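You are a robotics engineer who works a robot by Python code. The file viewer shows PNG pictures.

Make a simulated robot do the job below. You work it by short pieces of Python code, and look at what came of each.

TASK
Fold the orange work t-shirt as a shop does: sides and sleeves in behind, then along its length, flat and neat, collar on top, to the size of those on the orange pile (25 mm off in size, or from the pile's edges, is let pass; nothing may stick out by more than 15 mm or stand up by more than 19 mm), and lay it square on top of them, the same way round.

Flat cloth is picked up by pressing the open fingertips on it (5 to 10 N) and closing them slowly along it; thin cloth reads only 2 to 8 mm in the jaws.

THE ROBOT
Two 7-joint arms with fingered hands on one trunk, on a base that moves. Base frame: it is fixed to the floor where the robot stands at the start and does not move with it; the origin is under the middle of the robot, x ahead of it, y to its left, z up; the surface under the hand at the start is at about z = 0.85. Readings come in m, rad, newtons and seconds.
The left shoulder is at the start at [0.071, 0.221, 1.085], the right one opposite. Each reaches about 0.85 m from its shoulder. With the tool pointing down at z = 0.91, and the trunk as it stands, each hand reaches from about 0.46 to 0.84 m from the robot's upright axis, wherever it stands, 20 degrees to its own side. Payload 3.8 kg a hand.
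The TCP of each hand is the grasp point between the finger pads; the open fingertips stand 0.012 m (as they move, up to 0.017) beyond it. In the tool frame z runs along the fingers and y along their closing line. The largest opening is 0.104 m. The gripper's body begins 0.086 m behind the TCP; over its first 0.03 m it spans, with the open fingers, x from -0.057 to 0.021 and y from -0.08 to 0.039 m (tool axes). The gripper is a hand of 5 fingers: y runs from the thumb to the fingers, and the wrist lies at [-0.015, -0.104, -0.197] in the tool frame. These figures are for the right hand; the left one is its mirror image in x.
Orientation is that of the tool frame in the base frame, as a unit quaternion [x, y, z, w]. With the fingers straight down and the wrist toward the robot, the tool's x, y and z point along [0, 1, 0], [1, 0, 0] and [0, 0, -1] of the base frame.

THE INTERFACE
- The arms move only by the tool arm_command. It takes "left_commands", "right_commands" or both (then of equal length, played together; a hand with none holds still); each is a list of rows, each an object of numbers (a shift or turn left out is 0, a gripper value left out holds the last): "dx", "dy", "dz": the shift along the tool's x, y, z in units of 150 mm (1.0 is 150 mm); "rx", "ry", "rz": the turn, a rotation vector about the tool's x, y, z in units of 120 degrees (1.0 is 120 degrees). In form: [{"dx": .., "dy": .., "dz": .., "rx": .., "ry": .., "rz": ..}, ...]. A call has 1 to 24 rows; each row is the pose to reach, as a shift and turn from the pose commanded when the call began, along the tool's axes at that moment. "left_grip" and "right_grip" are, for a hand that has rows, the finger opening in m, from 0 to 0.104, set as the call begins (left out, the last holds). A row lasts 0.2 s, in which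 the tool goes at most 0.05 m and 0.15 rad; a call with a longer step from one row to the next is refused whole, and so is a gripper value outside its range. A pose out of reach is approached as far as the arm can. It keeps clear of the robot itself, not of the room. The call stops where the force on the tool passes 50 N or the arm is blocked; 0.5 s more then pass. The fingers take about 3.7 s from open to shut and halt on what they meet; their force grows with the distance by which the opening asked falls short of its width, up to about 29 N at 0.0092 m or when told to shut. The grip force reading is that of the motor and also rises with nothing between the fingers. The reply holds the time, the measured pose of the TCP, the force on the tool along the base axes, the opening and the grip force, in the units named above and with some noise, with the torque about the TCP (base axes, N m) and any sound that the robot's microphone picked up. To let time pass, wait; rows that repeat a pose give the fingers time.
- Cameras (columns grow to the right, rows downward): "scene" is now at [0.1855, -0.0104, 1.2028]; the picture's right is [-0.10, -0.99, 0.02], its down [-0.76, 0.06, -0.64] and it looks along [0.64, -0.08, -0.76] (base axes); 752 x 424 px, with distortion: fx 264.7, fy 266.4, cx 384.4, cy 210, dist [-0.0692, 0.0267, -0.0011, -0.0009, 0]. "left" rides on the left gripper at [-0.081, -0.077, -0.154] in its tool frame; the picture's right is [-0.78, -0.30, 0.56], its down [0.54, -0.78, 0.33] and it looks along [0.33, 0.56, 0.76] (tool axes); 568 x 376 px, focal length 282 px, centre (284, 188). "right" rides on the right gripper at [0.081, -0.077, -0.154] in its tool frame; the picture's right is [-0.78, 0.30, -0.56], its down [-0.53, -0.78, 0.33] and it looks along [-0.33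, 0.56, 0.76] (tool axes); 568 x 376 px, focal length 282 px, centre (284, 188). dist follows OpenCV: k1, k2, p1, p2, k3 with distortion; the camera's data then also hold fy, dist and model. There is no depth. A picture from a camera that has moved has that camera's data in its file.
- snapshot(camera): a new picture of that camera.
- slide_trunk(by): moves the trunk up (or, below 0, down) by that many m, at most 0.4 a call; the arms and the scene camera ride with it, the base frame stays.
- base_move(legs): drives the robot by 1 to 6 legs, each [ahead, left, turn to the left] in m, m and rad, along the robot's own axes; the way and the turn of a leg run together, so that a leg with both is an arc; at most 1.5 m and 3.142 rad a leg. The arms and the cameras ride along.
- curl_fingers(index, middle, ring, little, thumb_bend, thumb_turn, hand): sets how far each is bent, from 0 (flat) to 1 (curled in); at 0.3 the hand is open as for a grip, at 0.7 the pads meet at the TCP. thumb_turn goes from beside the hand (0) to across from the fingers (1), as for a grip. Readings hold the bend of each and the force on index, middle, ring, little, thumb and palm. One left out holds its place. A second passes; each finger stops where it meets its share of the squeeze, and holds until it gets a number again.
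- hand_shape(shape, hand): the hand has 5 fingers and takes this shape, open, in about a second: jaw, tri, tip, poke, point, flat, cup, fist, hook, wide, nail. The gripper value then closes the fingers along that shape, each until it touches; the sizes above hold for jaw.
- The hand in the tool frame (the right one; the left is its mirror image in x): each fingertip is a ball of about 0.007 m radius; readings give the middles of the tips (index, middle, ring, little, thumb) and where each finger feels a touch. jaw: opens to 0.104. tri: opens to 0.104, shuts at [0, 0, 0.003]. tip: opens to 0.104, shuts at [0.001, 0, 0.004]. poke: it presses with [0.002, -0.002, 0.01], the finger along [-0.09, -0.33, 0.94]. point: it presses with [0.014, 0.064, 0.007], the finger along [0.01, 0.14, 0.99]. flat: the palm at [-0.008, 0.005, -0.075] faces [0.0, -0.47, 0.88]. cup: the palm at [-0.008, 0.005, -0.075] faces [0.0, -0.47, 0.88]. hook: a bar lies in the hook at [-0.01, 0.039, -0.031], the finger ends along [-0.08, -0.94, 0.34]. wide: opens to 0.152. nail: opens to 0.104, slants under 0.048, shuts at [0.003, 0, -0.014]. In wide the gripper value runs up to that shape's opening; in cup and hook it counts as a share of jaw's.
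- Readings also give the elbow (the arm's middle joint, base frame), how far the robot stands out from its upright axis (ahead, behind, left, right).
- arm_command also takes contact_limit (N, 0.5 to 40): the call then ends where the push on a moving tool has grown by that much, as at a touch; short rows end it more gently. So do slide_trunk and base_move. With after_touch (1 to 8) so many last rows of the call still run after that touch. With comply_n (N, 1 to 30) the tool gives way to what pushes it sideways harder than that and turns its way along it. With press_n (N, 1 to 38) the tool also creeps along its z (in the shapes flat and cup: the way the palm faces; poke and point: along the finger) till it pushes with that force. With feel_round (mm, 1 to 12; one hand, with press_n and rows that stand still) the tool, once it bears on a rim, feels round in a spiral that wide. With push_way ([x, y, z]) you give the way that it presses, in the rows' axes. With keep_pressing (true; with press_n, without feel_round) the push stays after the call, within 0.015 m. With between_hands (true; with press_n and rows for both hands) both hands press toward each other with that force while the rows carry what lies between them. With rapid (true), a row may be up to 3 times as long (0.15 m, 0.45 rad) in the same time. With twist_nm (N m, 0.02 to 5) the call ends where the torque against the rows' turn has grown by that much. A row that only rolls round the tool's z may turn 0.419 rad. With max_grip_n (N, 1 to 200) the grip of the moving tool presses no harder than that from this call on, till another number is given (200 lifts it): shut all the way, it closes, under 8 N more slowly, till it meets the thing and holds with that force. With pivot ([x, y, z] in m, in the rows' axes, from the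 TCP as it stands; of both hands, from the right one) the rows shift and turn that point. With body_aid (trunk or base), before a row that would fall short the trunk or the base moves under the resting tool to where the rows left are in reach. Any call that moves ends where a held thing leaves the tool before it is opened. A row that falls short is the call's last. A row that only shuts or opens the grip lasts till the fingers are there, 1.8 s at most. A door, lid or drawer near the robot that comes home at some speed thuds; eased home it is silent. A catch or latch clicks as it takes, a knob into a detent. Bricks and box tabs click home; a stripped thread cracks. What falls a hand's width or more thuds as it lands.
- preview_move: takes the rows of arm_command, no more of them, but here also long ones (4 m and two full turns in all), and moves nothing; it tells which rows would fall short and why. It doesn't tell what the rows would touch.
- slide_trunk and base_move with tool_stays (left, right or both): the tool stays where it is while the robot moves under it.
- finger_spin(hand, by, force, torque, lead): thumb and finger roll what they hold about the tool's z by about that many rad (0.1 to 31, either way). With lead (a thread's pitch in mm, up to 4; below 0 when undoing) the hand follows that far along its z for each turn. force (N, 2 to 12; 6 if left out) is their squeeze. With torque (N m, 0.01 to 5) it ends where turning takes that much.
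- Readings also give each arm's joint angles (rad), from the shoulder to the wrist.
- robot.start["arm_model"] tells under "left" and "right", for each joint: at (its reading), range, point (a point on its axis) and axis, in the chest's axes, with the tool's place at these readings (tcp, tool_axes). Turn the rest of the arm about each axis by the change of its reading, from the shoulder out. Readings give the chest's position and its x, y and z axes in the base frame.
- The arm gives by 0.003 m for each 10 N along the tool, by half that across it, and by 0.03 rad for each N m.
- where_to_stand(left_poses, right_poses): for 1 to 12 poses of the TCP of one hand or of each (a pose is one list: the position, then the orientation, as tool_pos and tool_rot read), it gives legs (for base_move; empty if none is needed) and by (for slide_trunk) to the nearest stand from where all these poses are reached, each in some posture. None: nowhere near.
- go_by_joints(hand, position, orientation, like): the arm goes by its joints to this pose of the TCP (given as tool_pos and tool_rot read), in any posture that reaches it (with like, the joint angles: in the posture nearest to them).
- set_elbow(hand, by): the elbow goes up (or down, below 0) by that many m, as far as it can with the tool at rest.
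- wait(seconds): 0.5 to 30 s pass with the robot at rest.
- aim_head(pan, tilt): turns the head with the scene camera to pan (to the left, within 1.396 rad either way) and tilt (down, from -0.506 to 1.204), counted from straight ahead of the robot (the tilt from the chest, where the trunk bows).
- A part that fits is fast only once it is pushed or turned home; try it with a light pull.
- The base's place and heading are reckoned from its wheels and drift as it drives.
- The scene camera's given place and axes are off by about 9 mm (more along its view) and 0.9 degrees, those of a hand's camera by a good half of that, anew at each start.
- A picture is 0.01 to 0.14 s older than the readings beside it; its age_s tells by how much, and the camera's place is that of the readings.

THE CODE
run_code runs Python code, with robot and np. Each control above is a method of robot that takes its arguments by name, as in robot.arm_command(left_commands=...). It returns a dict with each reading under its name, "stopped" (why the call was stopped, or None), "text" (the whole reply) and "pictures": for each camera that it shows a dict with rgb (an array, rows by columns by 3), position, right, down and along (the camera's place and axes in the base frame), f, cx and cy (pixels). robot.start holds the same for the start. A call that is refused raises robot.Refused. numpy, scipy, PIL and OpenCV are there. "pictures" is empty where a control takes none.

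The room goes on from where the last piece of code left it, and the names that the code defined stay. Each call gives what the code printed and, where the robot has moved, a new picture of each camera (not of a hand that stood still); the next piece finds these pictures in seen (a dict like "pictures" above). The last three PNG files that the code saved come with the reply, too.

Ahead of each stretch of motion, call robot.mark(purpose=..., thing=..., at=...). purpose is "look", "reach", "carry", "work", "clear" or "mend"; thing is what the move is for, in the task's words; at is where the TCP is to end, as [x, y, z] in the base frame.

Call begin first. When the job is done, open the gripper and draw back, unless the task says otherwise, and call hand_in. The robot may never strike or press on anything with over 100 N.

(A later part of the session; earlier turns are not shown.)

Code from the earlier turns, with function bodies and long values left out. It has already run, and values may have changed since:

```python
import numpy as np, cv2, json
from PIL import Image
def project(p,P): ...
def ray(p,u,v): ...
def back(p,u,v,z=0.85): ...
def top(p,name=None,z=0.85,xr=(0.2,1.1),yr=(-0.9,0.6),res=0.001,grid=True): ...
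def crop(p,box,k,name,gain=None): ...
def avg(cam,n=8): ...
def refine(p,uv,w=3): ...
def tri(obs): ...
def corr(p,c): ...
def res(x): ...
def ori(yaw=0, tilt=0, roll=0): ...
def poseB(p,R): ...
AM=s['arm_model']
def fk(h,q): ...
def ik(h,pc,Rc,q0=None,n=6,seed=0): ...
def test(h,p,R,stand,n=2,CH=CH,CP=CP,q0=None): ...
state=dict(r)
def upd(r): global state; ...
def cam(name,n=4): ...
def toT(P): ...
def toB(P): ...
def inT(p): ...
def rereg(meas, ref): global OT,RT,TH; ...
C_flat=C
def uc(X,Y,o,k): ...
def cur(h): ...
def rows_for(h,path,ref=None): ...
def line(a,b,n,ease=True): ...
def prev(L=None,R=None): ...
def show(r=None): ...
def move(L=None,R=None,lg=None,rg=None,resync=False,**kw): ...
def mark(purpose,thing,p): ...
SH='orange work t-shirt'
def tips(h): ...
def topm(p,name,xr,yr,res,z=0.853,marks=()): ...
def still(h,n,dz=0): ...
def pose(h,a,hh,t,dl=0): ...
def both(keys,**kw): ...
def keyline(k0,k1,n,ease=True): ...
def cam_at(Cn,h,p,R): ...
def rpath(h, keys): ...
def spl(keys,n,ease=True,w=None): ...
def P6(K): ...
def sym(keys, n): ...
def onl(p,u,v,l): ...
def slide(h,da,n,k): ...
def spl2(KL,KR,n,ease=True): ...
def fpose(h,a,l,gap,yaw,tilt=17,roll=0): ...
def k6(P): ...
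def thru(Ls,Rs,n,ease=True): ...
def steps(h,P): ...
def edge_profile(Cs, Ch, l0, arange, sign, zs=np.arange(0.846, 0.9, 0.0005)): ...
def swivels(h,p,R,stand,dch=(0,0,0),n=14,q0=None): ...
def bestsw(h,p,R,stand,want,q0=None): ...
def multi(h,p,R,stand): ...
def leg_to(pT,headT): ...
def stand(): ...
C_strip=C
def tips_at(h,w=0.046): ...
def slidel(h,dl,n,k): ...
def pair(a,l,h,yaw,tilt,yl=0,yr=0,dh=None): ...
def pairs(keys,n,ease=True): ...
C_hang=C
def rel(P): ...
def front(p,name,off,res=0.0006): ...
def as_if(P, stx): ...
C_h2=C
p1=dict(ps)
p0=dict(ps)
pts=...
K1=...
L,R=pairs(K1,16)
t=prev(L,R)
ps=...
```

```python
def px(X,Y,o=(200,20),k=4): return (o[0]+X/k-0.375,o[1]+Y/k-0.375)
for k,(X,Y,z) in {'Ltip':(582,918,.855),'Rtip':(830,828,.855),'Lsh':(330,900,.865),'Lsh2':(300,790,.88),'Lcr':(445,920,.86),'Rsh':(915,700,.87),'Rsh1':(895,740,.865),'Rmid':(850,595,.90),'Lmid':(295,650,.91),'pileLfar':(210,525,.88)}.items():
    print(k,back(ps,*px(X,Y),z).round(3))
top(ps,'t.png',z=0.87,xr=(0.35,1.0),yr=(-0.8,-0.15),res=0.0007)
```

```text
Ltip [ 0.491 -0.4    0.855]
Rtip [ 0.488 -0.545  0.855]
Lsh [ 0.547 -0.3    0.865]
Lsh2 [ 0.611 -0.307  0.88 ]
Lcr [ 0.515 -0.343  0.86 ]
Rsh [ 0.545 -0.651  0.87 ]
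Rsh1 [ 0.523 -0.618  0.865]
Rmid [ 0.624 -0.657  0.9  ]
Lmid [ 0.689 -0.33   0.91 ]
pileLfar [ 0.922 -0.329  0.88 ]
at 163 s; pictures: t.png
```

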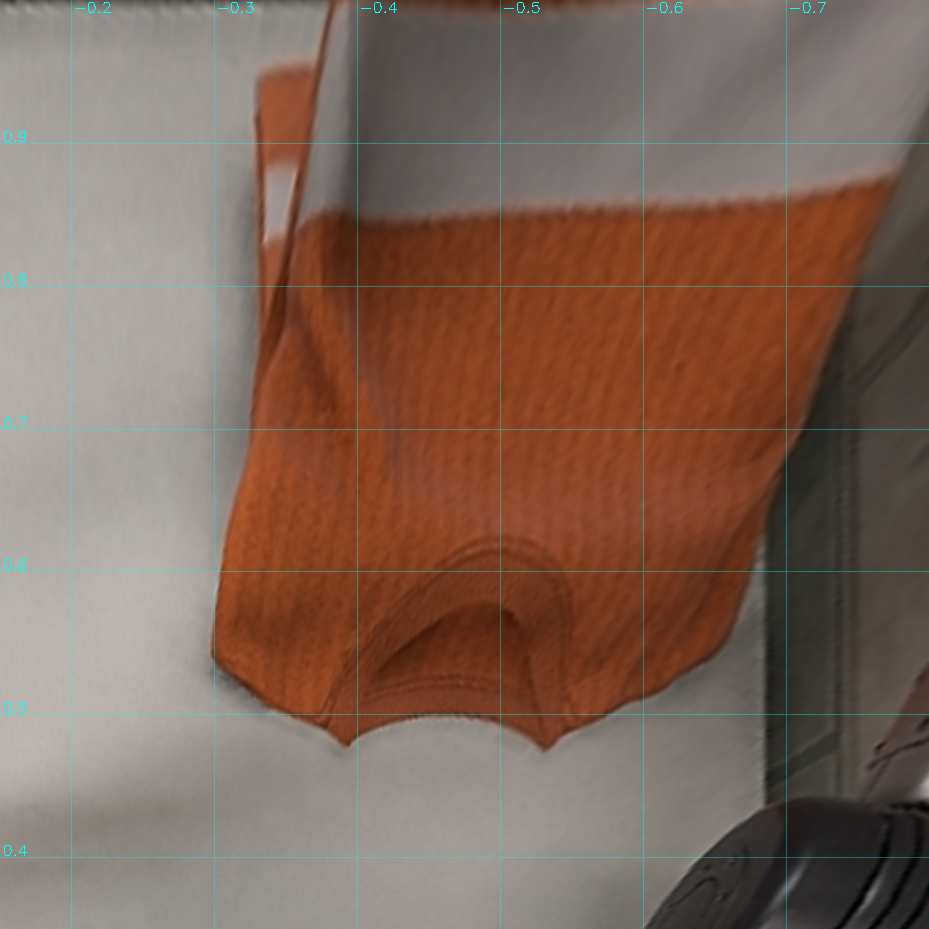

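```python
ps=cam('scene',10); pl=cam('left',8); pr=cam('right',8)
crop(ps,(240,80,330,260),7,'s.png',gain=1.5)
crop(pr,(0,80,340,376),3,'r.png',gain=1.8)
crop(pl,(250,10,568,376),3,'l.png',gain=1.8)
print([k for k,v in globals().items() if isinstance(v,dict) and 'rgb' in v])
import os; print(sorted(os.listdir('.'))[:80])
```

```text
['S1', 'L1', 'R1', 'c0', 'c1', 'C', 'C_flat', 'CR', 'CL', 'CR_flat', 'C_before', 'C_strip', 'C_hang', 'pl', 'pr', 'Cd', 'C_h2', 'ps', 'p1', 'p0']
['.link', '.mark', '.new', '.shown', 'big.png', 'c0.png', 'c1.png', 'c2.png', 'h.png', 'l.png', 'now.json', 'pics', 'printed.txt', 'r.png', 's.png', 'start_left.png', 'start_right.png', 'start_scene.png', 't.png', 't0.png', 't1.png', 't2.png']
at 163 s; pictures: s.png, r.png, l.png
```

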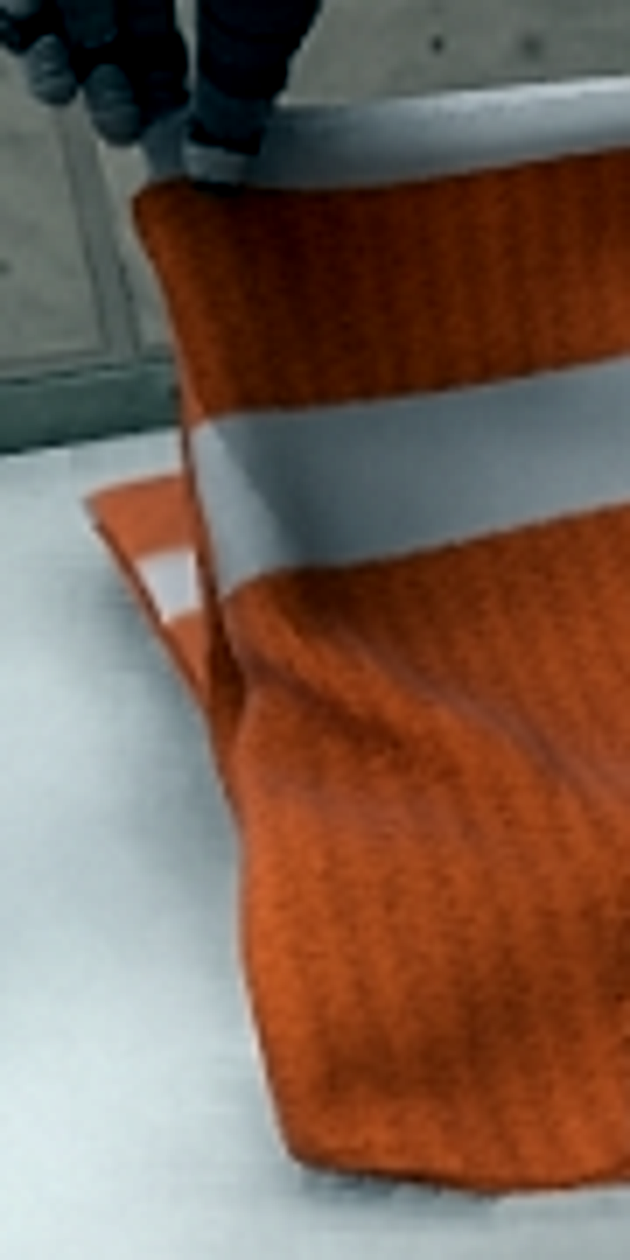

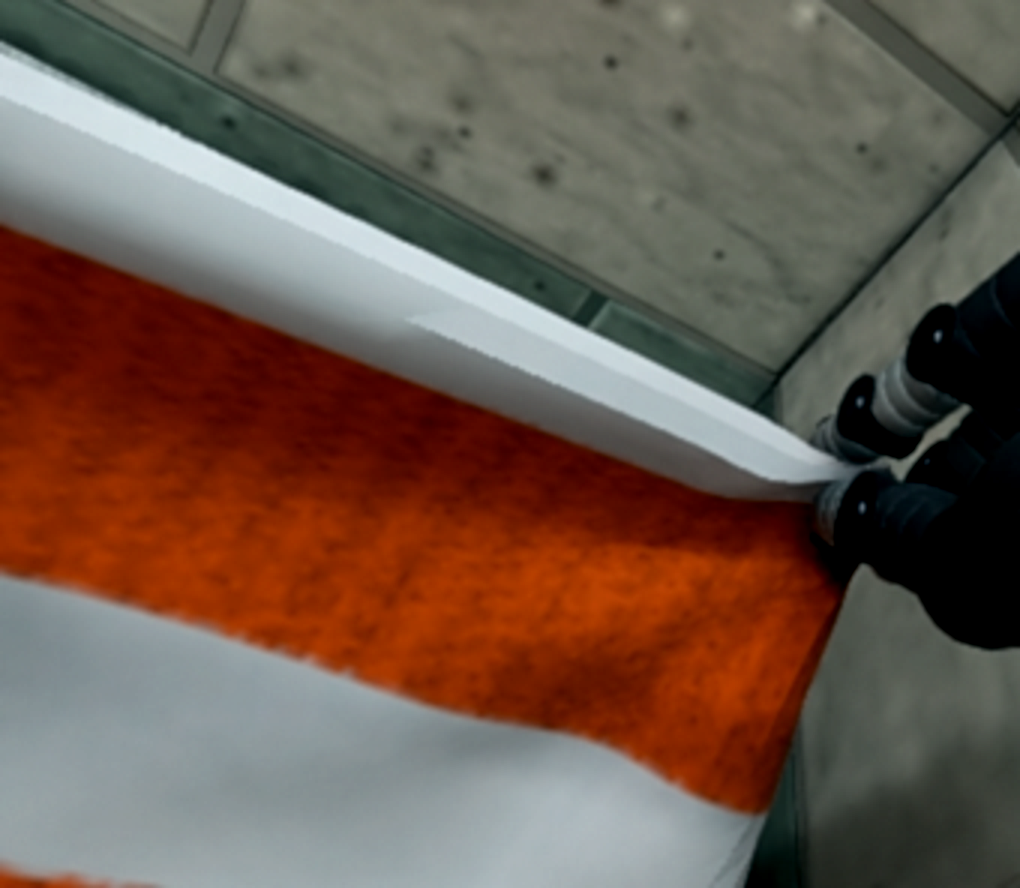

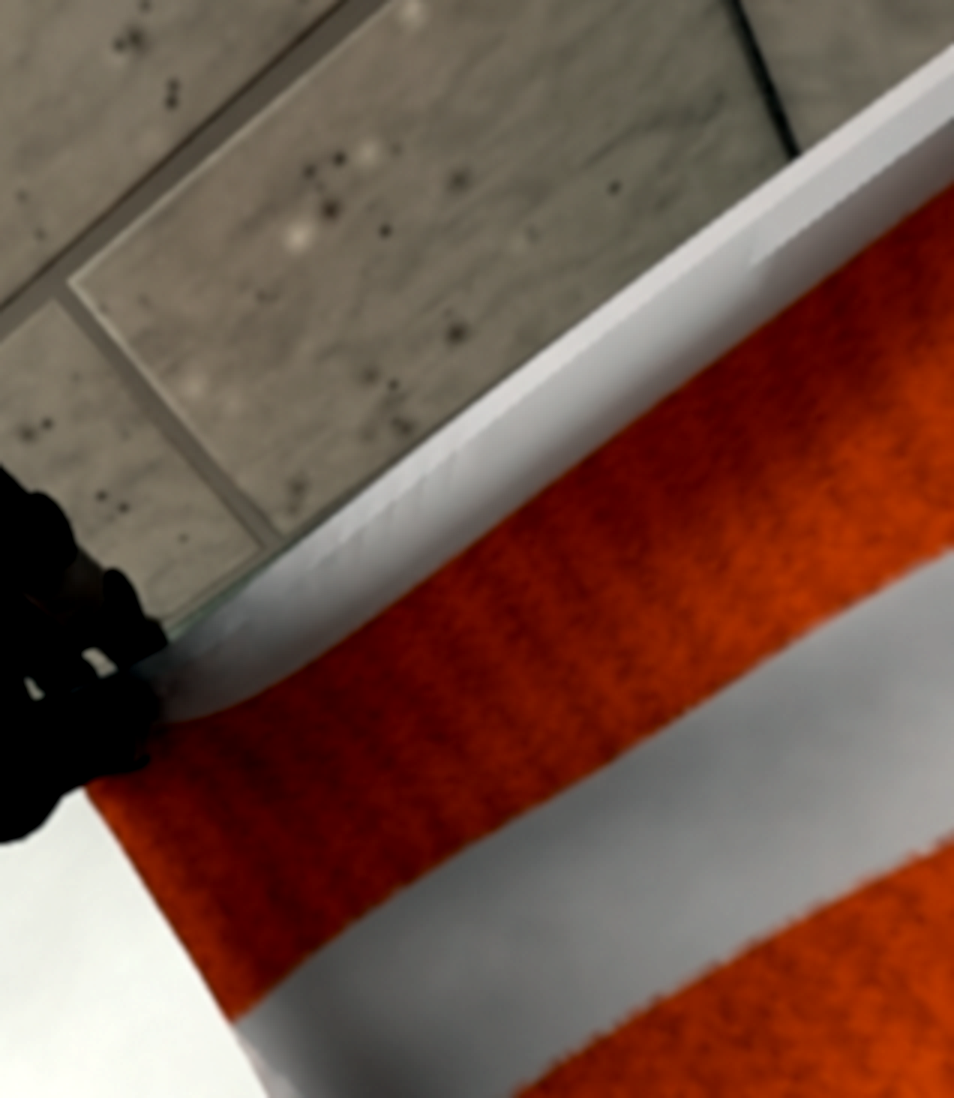

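```python
a=top(C_flat,None,z=0.852,xr=(0.25,1.1),yr=(-0.55,0.55),res=0.0012)
b=top(C_strip,None,z=0.856,xr=(0.25,1.1),yr=(-0.4,0.4),res=0.0012)
Image.fromarray(np.hstack([a,b])).save('t.png')
Image.fromarray(np.vstack([C_hang['rgb'],C_h2['rgb']])).resize((1128,1272)).save('s.png')
print(len(os.listdir('pics')), sorted(os.listdir('pics'))[:10])
import shutil; print(shutil.which('gcc'),shutil.which('cc'),shutil.which('g++'),os.cpu_count())
for m in ('numba','torch','jax','cffi'):
    try: __import__(m); print(m,'ok')
    except Exception as e: print(m,'no')
```

```text
820 ['000_left.json', '000_left.png', '000_right.json', '000_right.png', '000_scene.json', '000_scene.png', '001_left.json', '001_left.png', '001_right.json', '001_right.png']
None None None 2
numba no
torch no
jax no
cffi no
at 163 s; pictures: t.png, s.png
```

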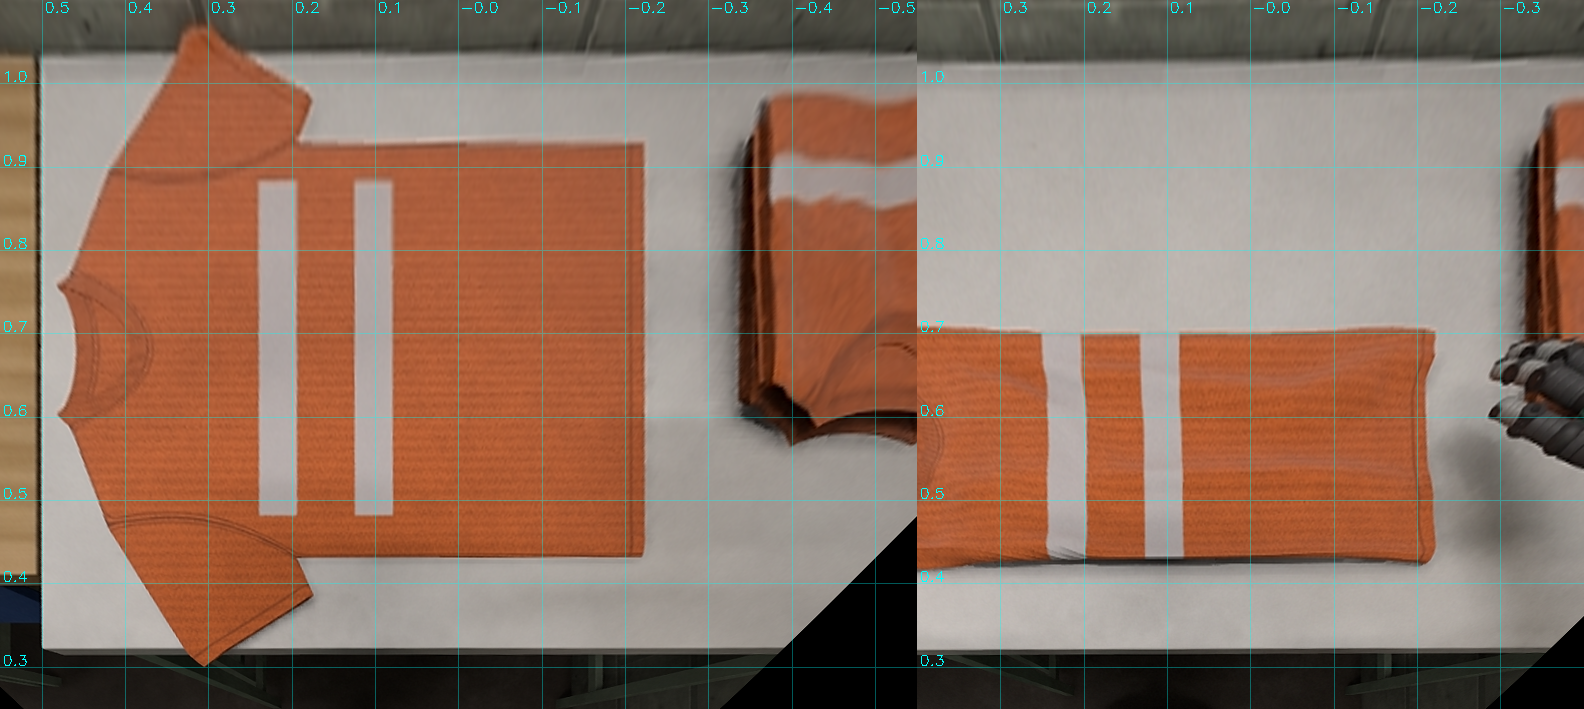

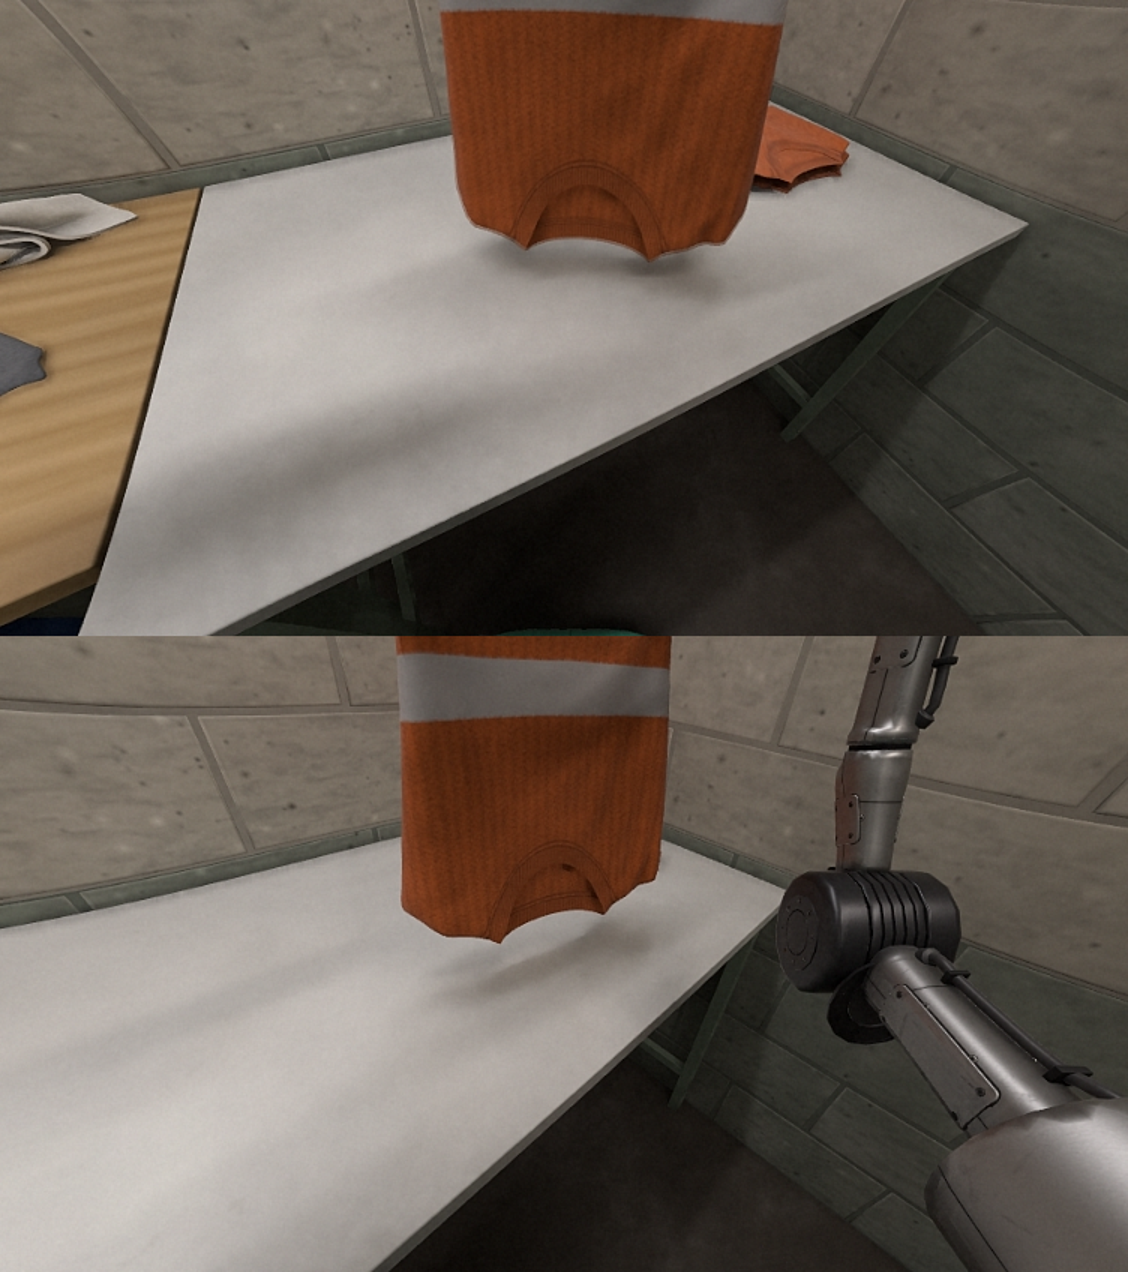

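```python
KA=[(0.73,-0.476,0.208,1.5,30,-8,-8),(0.655,-0.474,0.31,1.5,32,-7,-7),(0.595,-0.44,0.41,1.5,35,-6,-4),(0.58,-0.33,0.435,1.5,36,-6,0),(0.575,-0.17,0.425,1,35,-6,4),(0.575,-0.07,0.39,0,33,-6,6),(0.59,-0.05,0.365,0,32,-6,6)]
L,R=pairs(KA,24); print(steps('left',L),steps('right',R)); print(prev(L,R)[:300])
for k in [(0.66,-0.05,0.30,0,28,-6,6),(0.64,-0.05,0.15,0,15,-6,6),(0.65,-0.05,0.01,0,5,-6,6),(0.65,-0.05,0.01,0,0,-20,20,0.07)]:
    l,r=pair(*k); print(k,prev([l],[r])[:200].replace('\n',' | '))
    print('  ',bestsw('right',*r,stand(),(0,-0.7,-0.7),q0=list(state['right_joint angles'])))
    print('  ',bestsw('left',*l,stand(),(0,0.7,-0.3),q0=list(state['left_joint angles'])))
print(np.array(AM['left']['range']).round(2))
```

```text
(np.float64(0.039), 0.017) (np.float64(0.039), 0.023)
every row is in reach
left fingertips at the last pose, as now bent (base frame): [[0.578, -0.153, 1.233], [0.59, -0.135, 1.233], [0.59, -0.12, 1.234], [0.592, -0.105, 1.246], [0.571, -0.136, 1.226]]
right fingertips at the last pose, as now bent (base frame): [[0.506, -0.358, 1.228], [0.485, -0.371
(0.66, -0.05, 0.3, 0, 28, -6, 6) every row is in reach | left fingertips at the last pose, as now bent (base frame): [[0.643, -0.178, 1.168], [0.655, -0.16, 1.167], [0.655, -0.145, 1.169], [0.658, -0.13, 1.182], [0.635, -0.16, 1.161]] | 
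   r a0.66 err 0.000 d 0.532 elbow [ 0.32 -0.4   1.08] q [ 1.71 -0.12 -0.8   1.28  0.4  -1.42  0.64]
   l a0.66 err 0.000 d 0.416 elbow [0.29 0.28 1.09] q [ 1.66  1.27 -0.78  1.87  1.05 -1.31  0.62]
(0.64, -0.05, 0.15, 0, 15, -6, 6) every row is in reach | left fingertips at the last pose, as now bent (base frame): [[0.624, -0.17, 1.017], [0.635, -0.153, 1.016], [0.636, -0.138, 1.019], [0.641, -0.124, 1.032], [0.615, -0.153, 1.014]
   r a0.64 err 0.000 d 0.513 elbow [ 0.31 -0.41  1.  ] q [ 1.44 -0.08 -0.87  1.4   0.38 -1.48  0.66]
   l a0.64 err 0.000 d 0.384 elbow [0.26 0.3  1.05] q [ 1.06  1.34 -0.48  2.01  1.02 -1.26  0.68]
(0.65, -0.05, 0.01, 0, 5, -6, 6) every row is in reach | left fingertips at the last pose, as now bent (base frame): [[0.632, -0.174, 0.876], [0.644, -0.156, 0.875], [0.645, -0.141, 0.879], [0.652, -0.129, 0.892], [0.624, -0.156, 0.876
   r a0.65 err 0.000 d 0.544 elbow [ 0.29 -0.4   0.96] q [ 1.29 -0.11 -0.93  1.21  0.37 -1.34  0.63]
   l a0.65 err 0.000 d 0.411 elbow [0.27 0.28 1.  ] q [ 0.77  1.19 -0.43  1.9   0.89 -1.2   0.63]
(0.65, -0.05, 0.01, 0, 0, -20, 20, 0.07) every row is in reach | left fingertips at the last pose, as now bent (base frame): [[0.614, -0.217, 0.876], [0.629, -0.203, 0.874], [0.634, -0.189, 0.879], [0.645, -0.179, 0.892], [0.609, -0.198, 0.877
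   r a0.65 err 0.000 d 0.577 elbow [ 0.3  -0.36  0.99] q [ 1.38 -0.24 -0.92  0.96  0.57 -1.27  0.36]
   l a0.65 err 0.000 d 0.434 elbow [0.3  0.26 1.01] q [ 1.06  1.14 -0.72  1.79  1.09 -1.2   0.4 ]
[[-1.15  2.97]
 [-0.4   2.57]
 [-2.57  2.57]
 [ 0.03  2.51]
 [-2.86  2.86]
 [-2.01  2.01]
 [-3.    3.  ]]
at 163 s; pictures: scene
```

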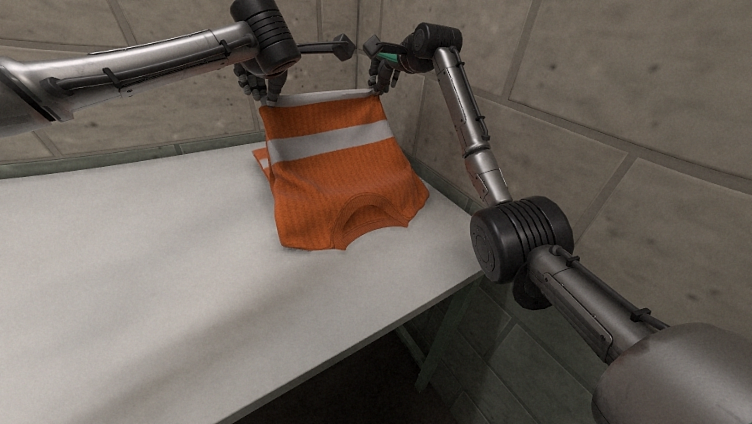

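```python
mark('mend',SH,(0.65,-0.07,0.875))
KA=[(0.73,-0.476,0.208,1.5,30,-8,-8),(0.655,-0.474,0.31,1.5,32,-7,-7),(0.595,-0.445,0.41,1.5,35,-6,-4),(0.58,-0.34,0.435,1.5,36,-6,0),(0.572,-0.18,0.425,1,35,-6,4),(0.572,-0.09,0.395,0,33,-6,6),(0.585,-0.07,0.372,0,32,-6,6)]
L,R=pairs(KA,24); t=prev(L,R); print(t[:30])
if t.startswith('every'):
    r=move(L,R); show()
    r=upd(robot.aim_head(pan=0.4,tilt=0.55)); print(r['stopped'])
    ps=cam('scene'); Image.fromarray(cv2.resize(ps['rgb'],None,fx=2,fy=2,interpolation=cv2.INTER_CUBIC)).save('s.png')
```

```text
every row is in reach
left fin
t 169.0 stopped None
left [0.5857 0.0491 1.2419] ypr [-5.9 31.8  0.1] F [ 0.3 -1.  -0.7] w 0.0 gf 29.1 ff [0.1, 0.0, 0.1, 0.0, 0.0, 0.1] elb [0.27 0.28 1.12] q [ 2.09  1.32 -0.99  1.98  1.17 -1.44  0.69]
right [ 0.5851 -0.1848  1.2353] ypr [ 6.1 32.3 -0.3] F [-1.1  0.9  0.4] w 0.0 gf 29.2 ff [0.0, 0.0, 0.0, 0.1, 0.0, 0.1] elb [ 0.3  -0.46  1.14] q [ 1.95  0.08 -0.94  1.52  0.66 -1.52  0.84]
None
at 171 s; pictures: scene, right, left, s.png
```

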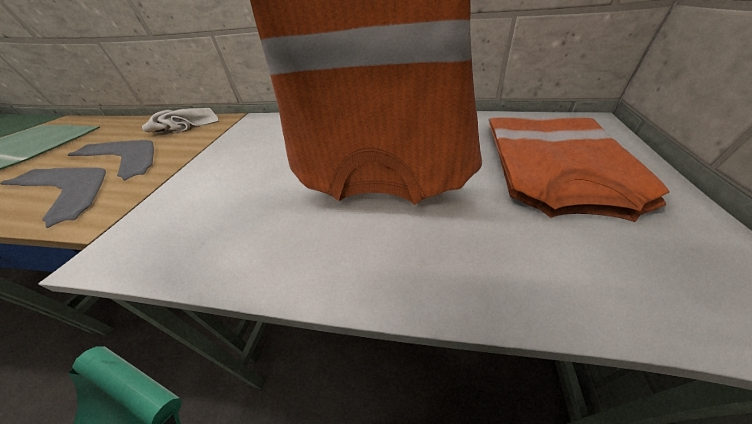

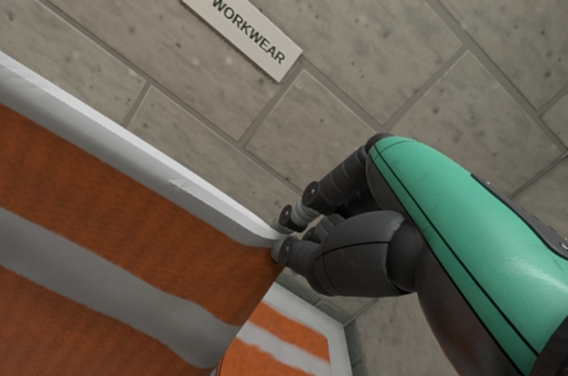

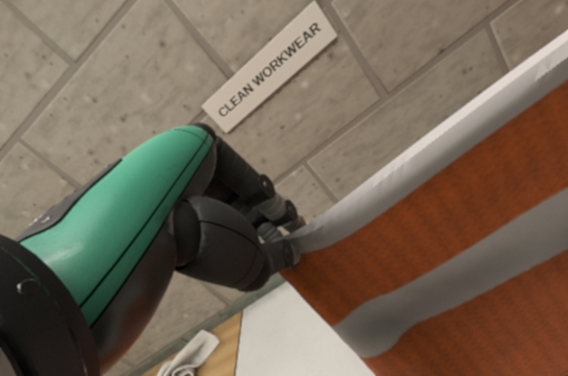

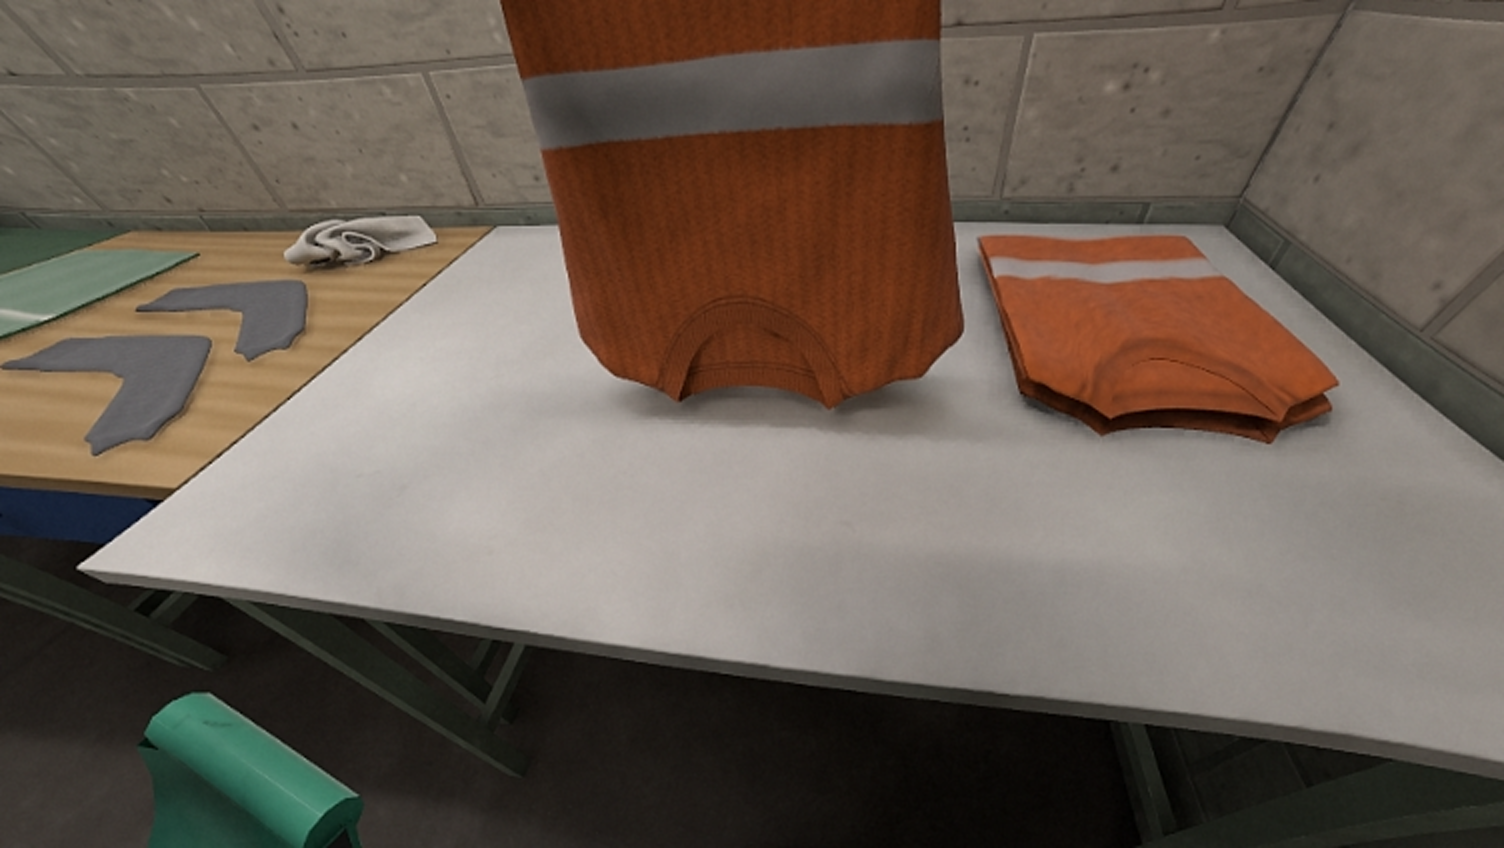

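```python
C_pile2=ps
KB=[(0.585,-0.07,0.372,0,32,-6,6),(0.615,-0.07,0.342,0,29,-6,6),(0.675,-0.07,0.308,0,24,-6,6),(0.68,-0.07,0.292,0,22,-6,6),(0.65,-0.07,0.265,0,18,-6,6),(0.645,-0.07,0.21,0,14,-6,6)]
L,R=pairs(KB,18); print(steps('left',L),steps('right',R)); t=prev(L,R); print(t[:30])
if t.startswith('every'):
    r=move(L,R); show()
    ps=cam('scene'); crop(ps,(220,20,540,260),4,'s.png')
```

```text
(np.float64(0.018), 0.032) (np.float64(0.018), 0.032)
every row is in reach
left fin
t 175.0 stopped None
left [0.6458 0.0493 1.0804] ypr [-6.1 14.2 -0.1] F [ 0.2 -1.2 -0.5] w 0.0 gf 28.6 ff [0.0, 0.0, 0.1, 0.1, 0.0, 0.0] elb [0.28 0.28 1.1 ] q [ 1.83  1.32 -1.14  1.88  1.17 -1.31  0.67]
right [ 0.6461 -0.1847  1.0738] ypr [ 6.2 14.2 -0.2] F [-0.3  1.3  0.3] w 0.0 gf 29.2 ff [0.0, 0.0, 0.0, 0.1, 0.0, 0.1] elb [ 0.31 -0.45  1.12] q [ 1.88  0.06 -1.21  1.26  0.88 -1.34  0.83]
at 176 s; pictures: scene, right, left, s.png
```

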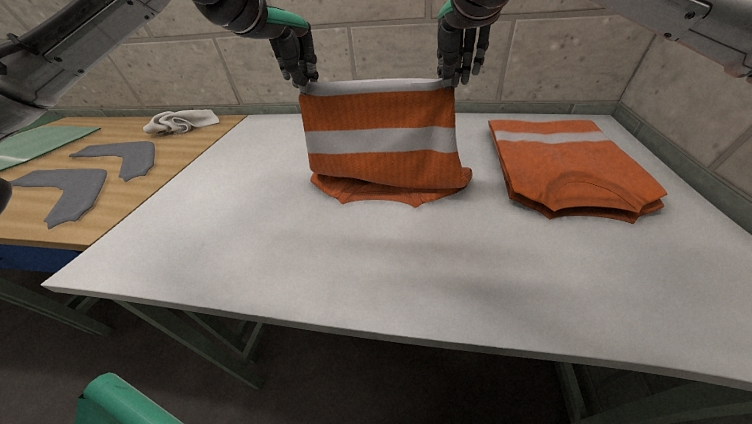

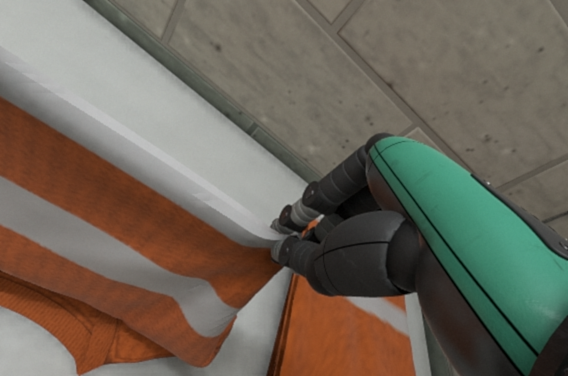

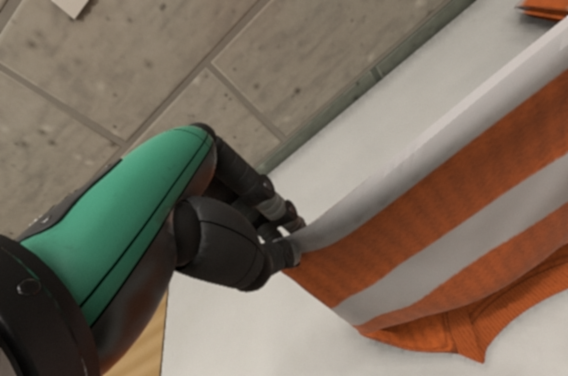

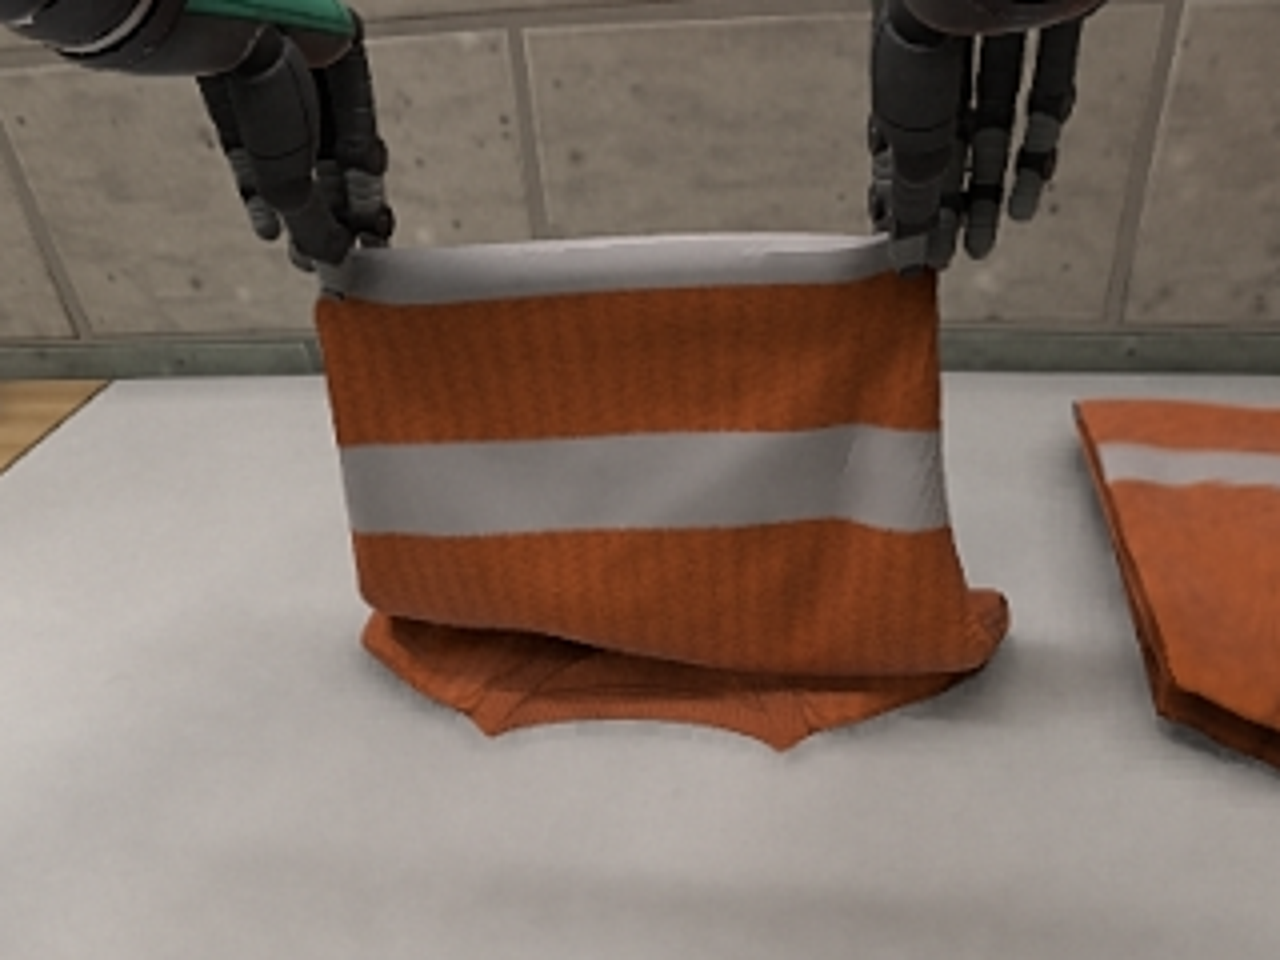

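```python
print(state.get('robot stands out') or [ (k,state[k]) for k in state if 'out' in k or 'ahead' in k])
KC=[(0.645,-0.07,0.21,0,14,-6,6),(0.72,-0.07,0.215,0,22,-6,6),(0.785,-0.07,0.17,0,28,-6,6)]
L,R=pairs(KC,10); print(steps('left',L),steps('right',R)); t=prev(L,R); print(t[:200])
if t.startswith('every'):
    mark('mend',SH,(0.94,-0.07,0.9))
    r=move(L,R); show()
    ps=cam('scene'); crop(ps,(220,20,540,260),4,'s.png')
```

```text
[('stands out', [0.67, 0.38, 0.57, 0.32]), ("left joints allow a turn about the tool's z of", [2.094, -2.443]), ("right joints allow a turn about the tool's z of", [1.047, -1.396]), ('right hand out of reach, approached as far as the arm can', 'row 1')]
(np.float64(0.018), 0.032) (np.float64(0.018), 0.032)
every row is in reach
left fingertips at the last pose, as now bent (base frame): [[0.752, -0.241, 1.038], [0.764, -0.223, 1.037], [0.764, -0.208, 1.04], [0.767, -0.194, 1.052], [0.745, -0.224, 1.031]
t 178.1 stopped None
left [0.785  0.0487 1.0397] ypr [-6.3 27.9  0.1] F [ 0.4 -1.3 -0.4] w 0.0 gf 28.9 ff [0.0, 0.0, 0.0, 0.0, 0.0, 0.0] elb [0.33 0.24 1.08] q [ 1.72  1.12 -1.24  1.52  0.9  -0.86  0.67]
right [ 0.7852 -0.1847  1.0336] ypr [ 6.1 28.  -0.1] F [-0.8  1.1  0.8] w 0.0 gf 29.2 ff [0.0, 0.1, 0.0, 0.0, 0.0, 0.0] elb [ 0.31 -0.36  1.12] q [ 1.9  -0.25 -1.47  0.52  0.93 -0.71  0.7 ]
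at 178 s; pictures: scene, right, left, s.png
```

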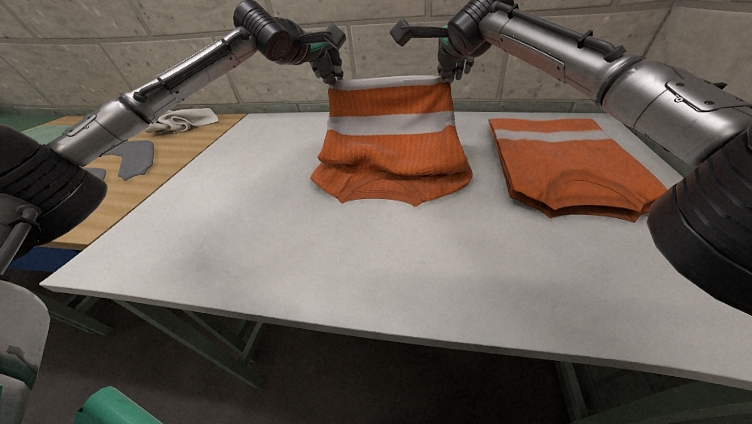

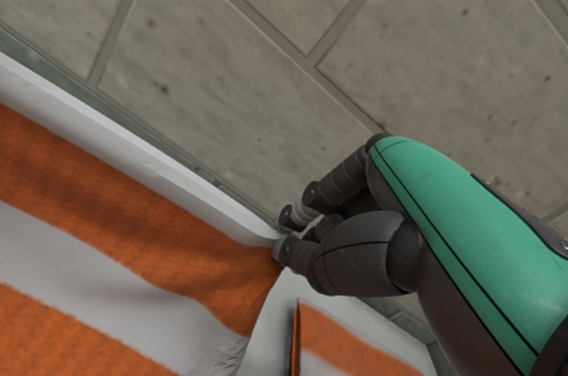

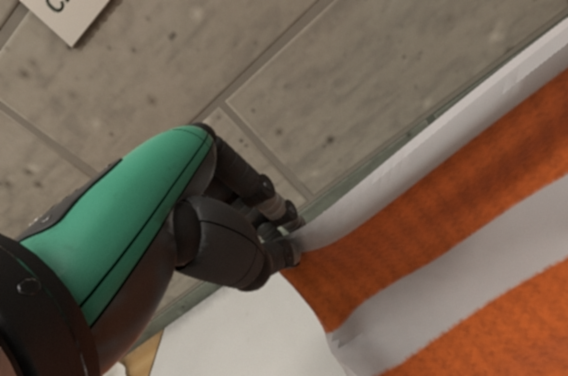

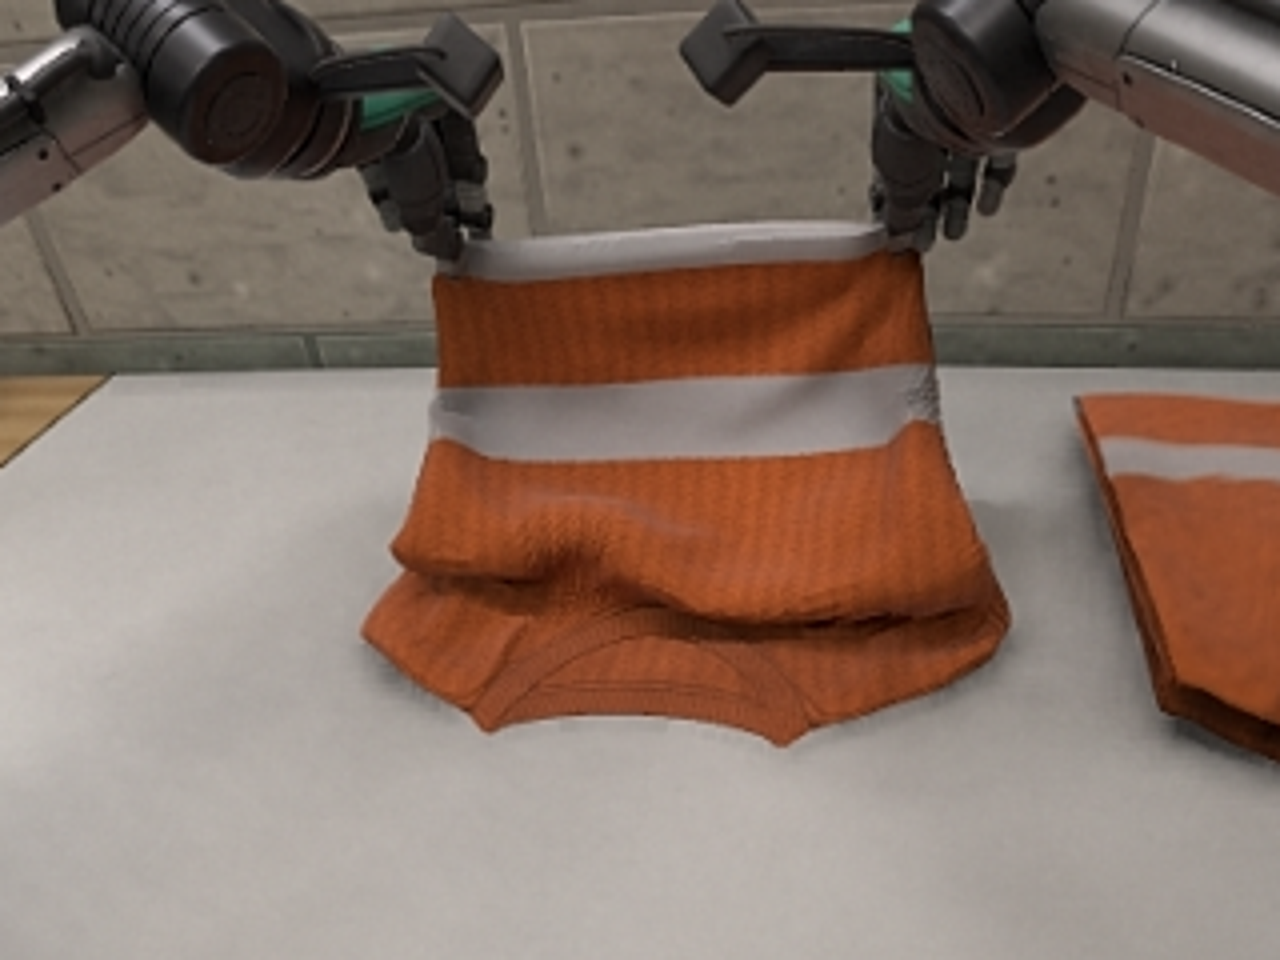

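```python
leg=leg_to((0.10,-0.07),0.0); print(leg)
r=upd(robot.base_move(legs=[leg],tool_stays='both')); print(r['stopped'],stand()); show()
CMD={h:cur(h) for h in('left','right')}
KC=[(0.785,-0.07,0.17,0,28,-6,6),(0.87,-0.07,0.115,0,26,-6,6),(0.945,-0.07,0.035,0,24,-6,6)]
L,R=pairs(KC,10); print(steps('left',L),steps('right',R)); t=prev(L,R); print(t[:300])
```

```text
[0.08825378536511483, 0.10371291717910766, 0.22885175020683518]
None (0.09494239598029823, -0.07364723396841273, -0.220689030590299)
t 181.8 stopped None
left [0.7848 0.0453 1.0399] ypr [-6.1 27.9 -0.4] F [ 0.2 -1.  -0.5] w 0.0 gf 29.2 ff [0.0, 0.0, 0.0, 0.1, 0.1, 0.0] elb [0.4  0.33 1.08] q [ 1.73  0.77 -1.26  1.75  0.69 -1.1   0.98]
right [ 0.784  -0.1877  1.0341] ypr [ 6.1 28.2 -0.2] F [-0.9  0.8  0.4] w 0.0 gf 29.1 ff [0.0, 0.1, 0.0, 0.0, 0.0, 0.0] elb [ 0.4  -0.48  1.12] q [ 1.92  0.76 -1.52  1.74  0.73 -1.03  1.11]
(np.float64(0.026), 0.009) (np.float64(0.026), 0.009)
every row is in reach
left fingertips at the last pose, as now bent (base frame): [[0.9, -0.299, 0.902], [0.913, -0.282, 0.901], [0.913, -0.266, 0.905], [0.916, -0.252, 0.917], [0.893, -0.282, 0.897]]
right fingertips at the last pose, as now bent (base frame): [[0.83, -0.505, 0.896], [0.807, -0.518
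at 182 s; pictures: scene, right, left
```

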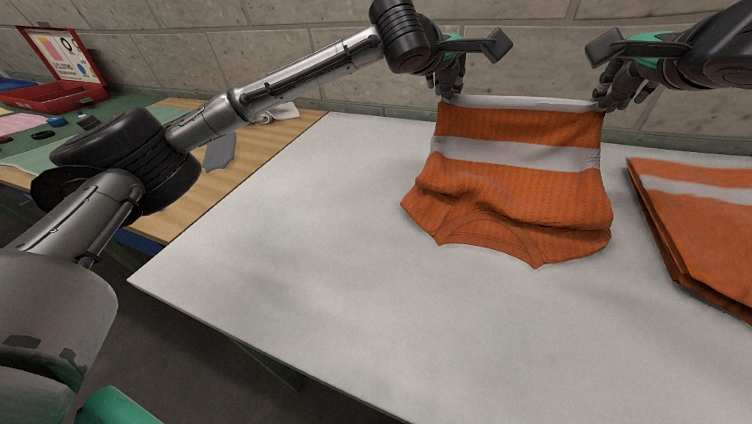

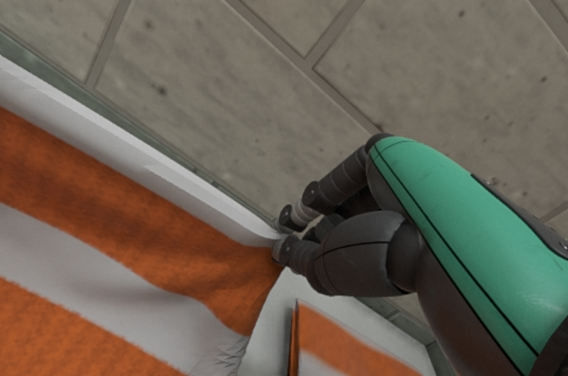

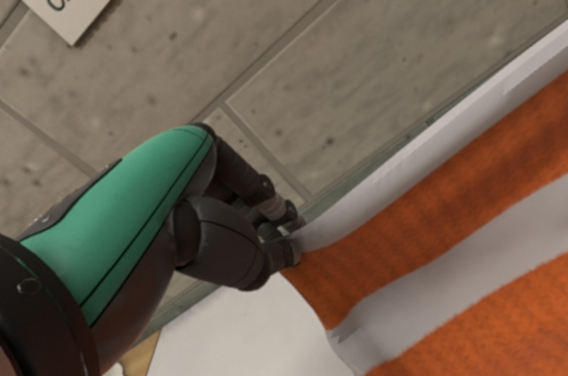

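```python
ps=cam('scene')
print('back',back(ps,330,112).round(3),back(ps,430,125).round(3),back(ps,615,145).round(3),'front',back(ps,128,279).round(3),back(ps,400,418).round(3))
r=move(L,R); show()
r=upd(robot.aim_head(pan=-0.05,tilt=0.7))
ps=cam('scene'); crop(ps,(200,20,560,260),4,'s.png')
```

```text
back [1.035 0.495 0.85 ] [1.017 0.136 0.85 ] [ 1.031 -0.344  0.85 ] front [0.329 0.498 0.85 ] [ 0.325 -0.013  0.85 ]
t 184.8 stopped None
left [0.9445 0.0461 0.9055] ypr [-6.1 24.3 -0. ] F [ 0.  -0.9 -0.1] w 0.0 gf 29.1 ff [0.0, 0.0, 0.1, 0.0, 0.0, 0.0] elb [0.46 0.19 1.05] q [ 1.64  0.25 -1.32  0.69  0.81 -0.6   0.58]
right [ 0.9443 -0.187   0.8979] ypr [ 5.9 24.3  0.3] F [-1.1  0.9  0.6] w 0.0 gf 29.4 ff [0.1, 0.0, 0.1, 0.0, 0.0, 0.0] elb [ 0.46 -0.33  1.06] q [ 1.7   0.21 -1.55  0.64  0.94 -0.53  0.67]
at 186 s; pictures: scene, right, left, s.png
```

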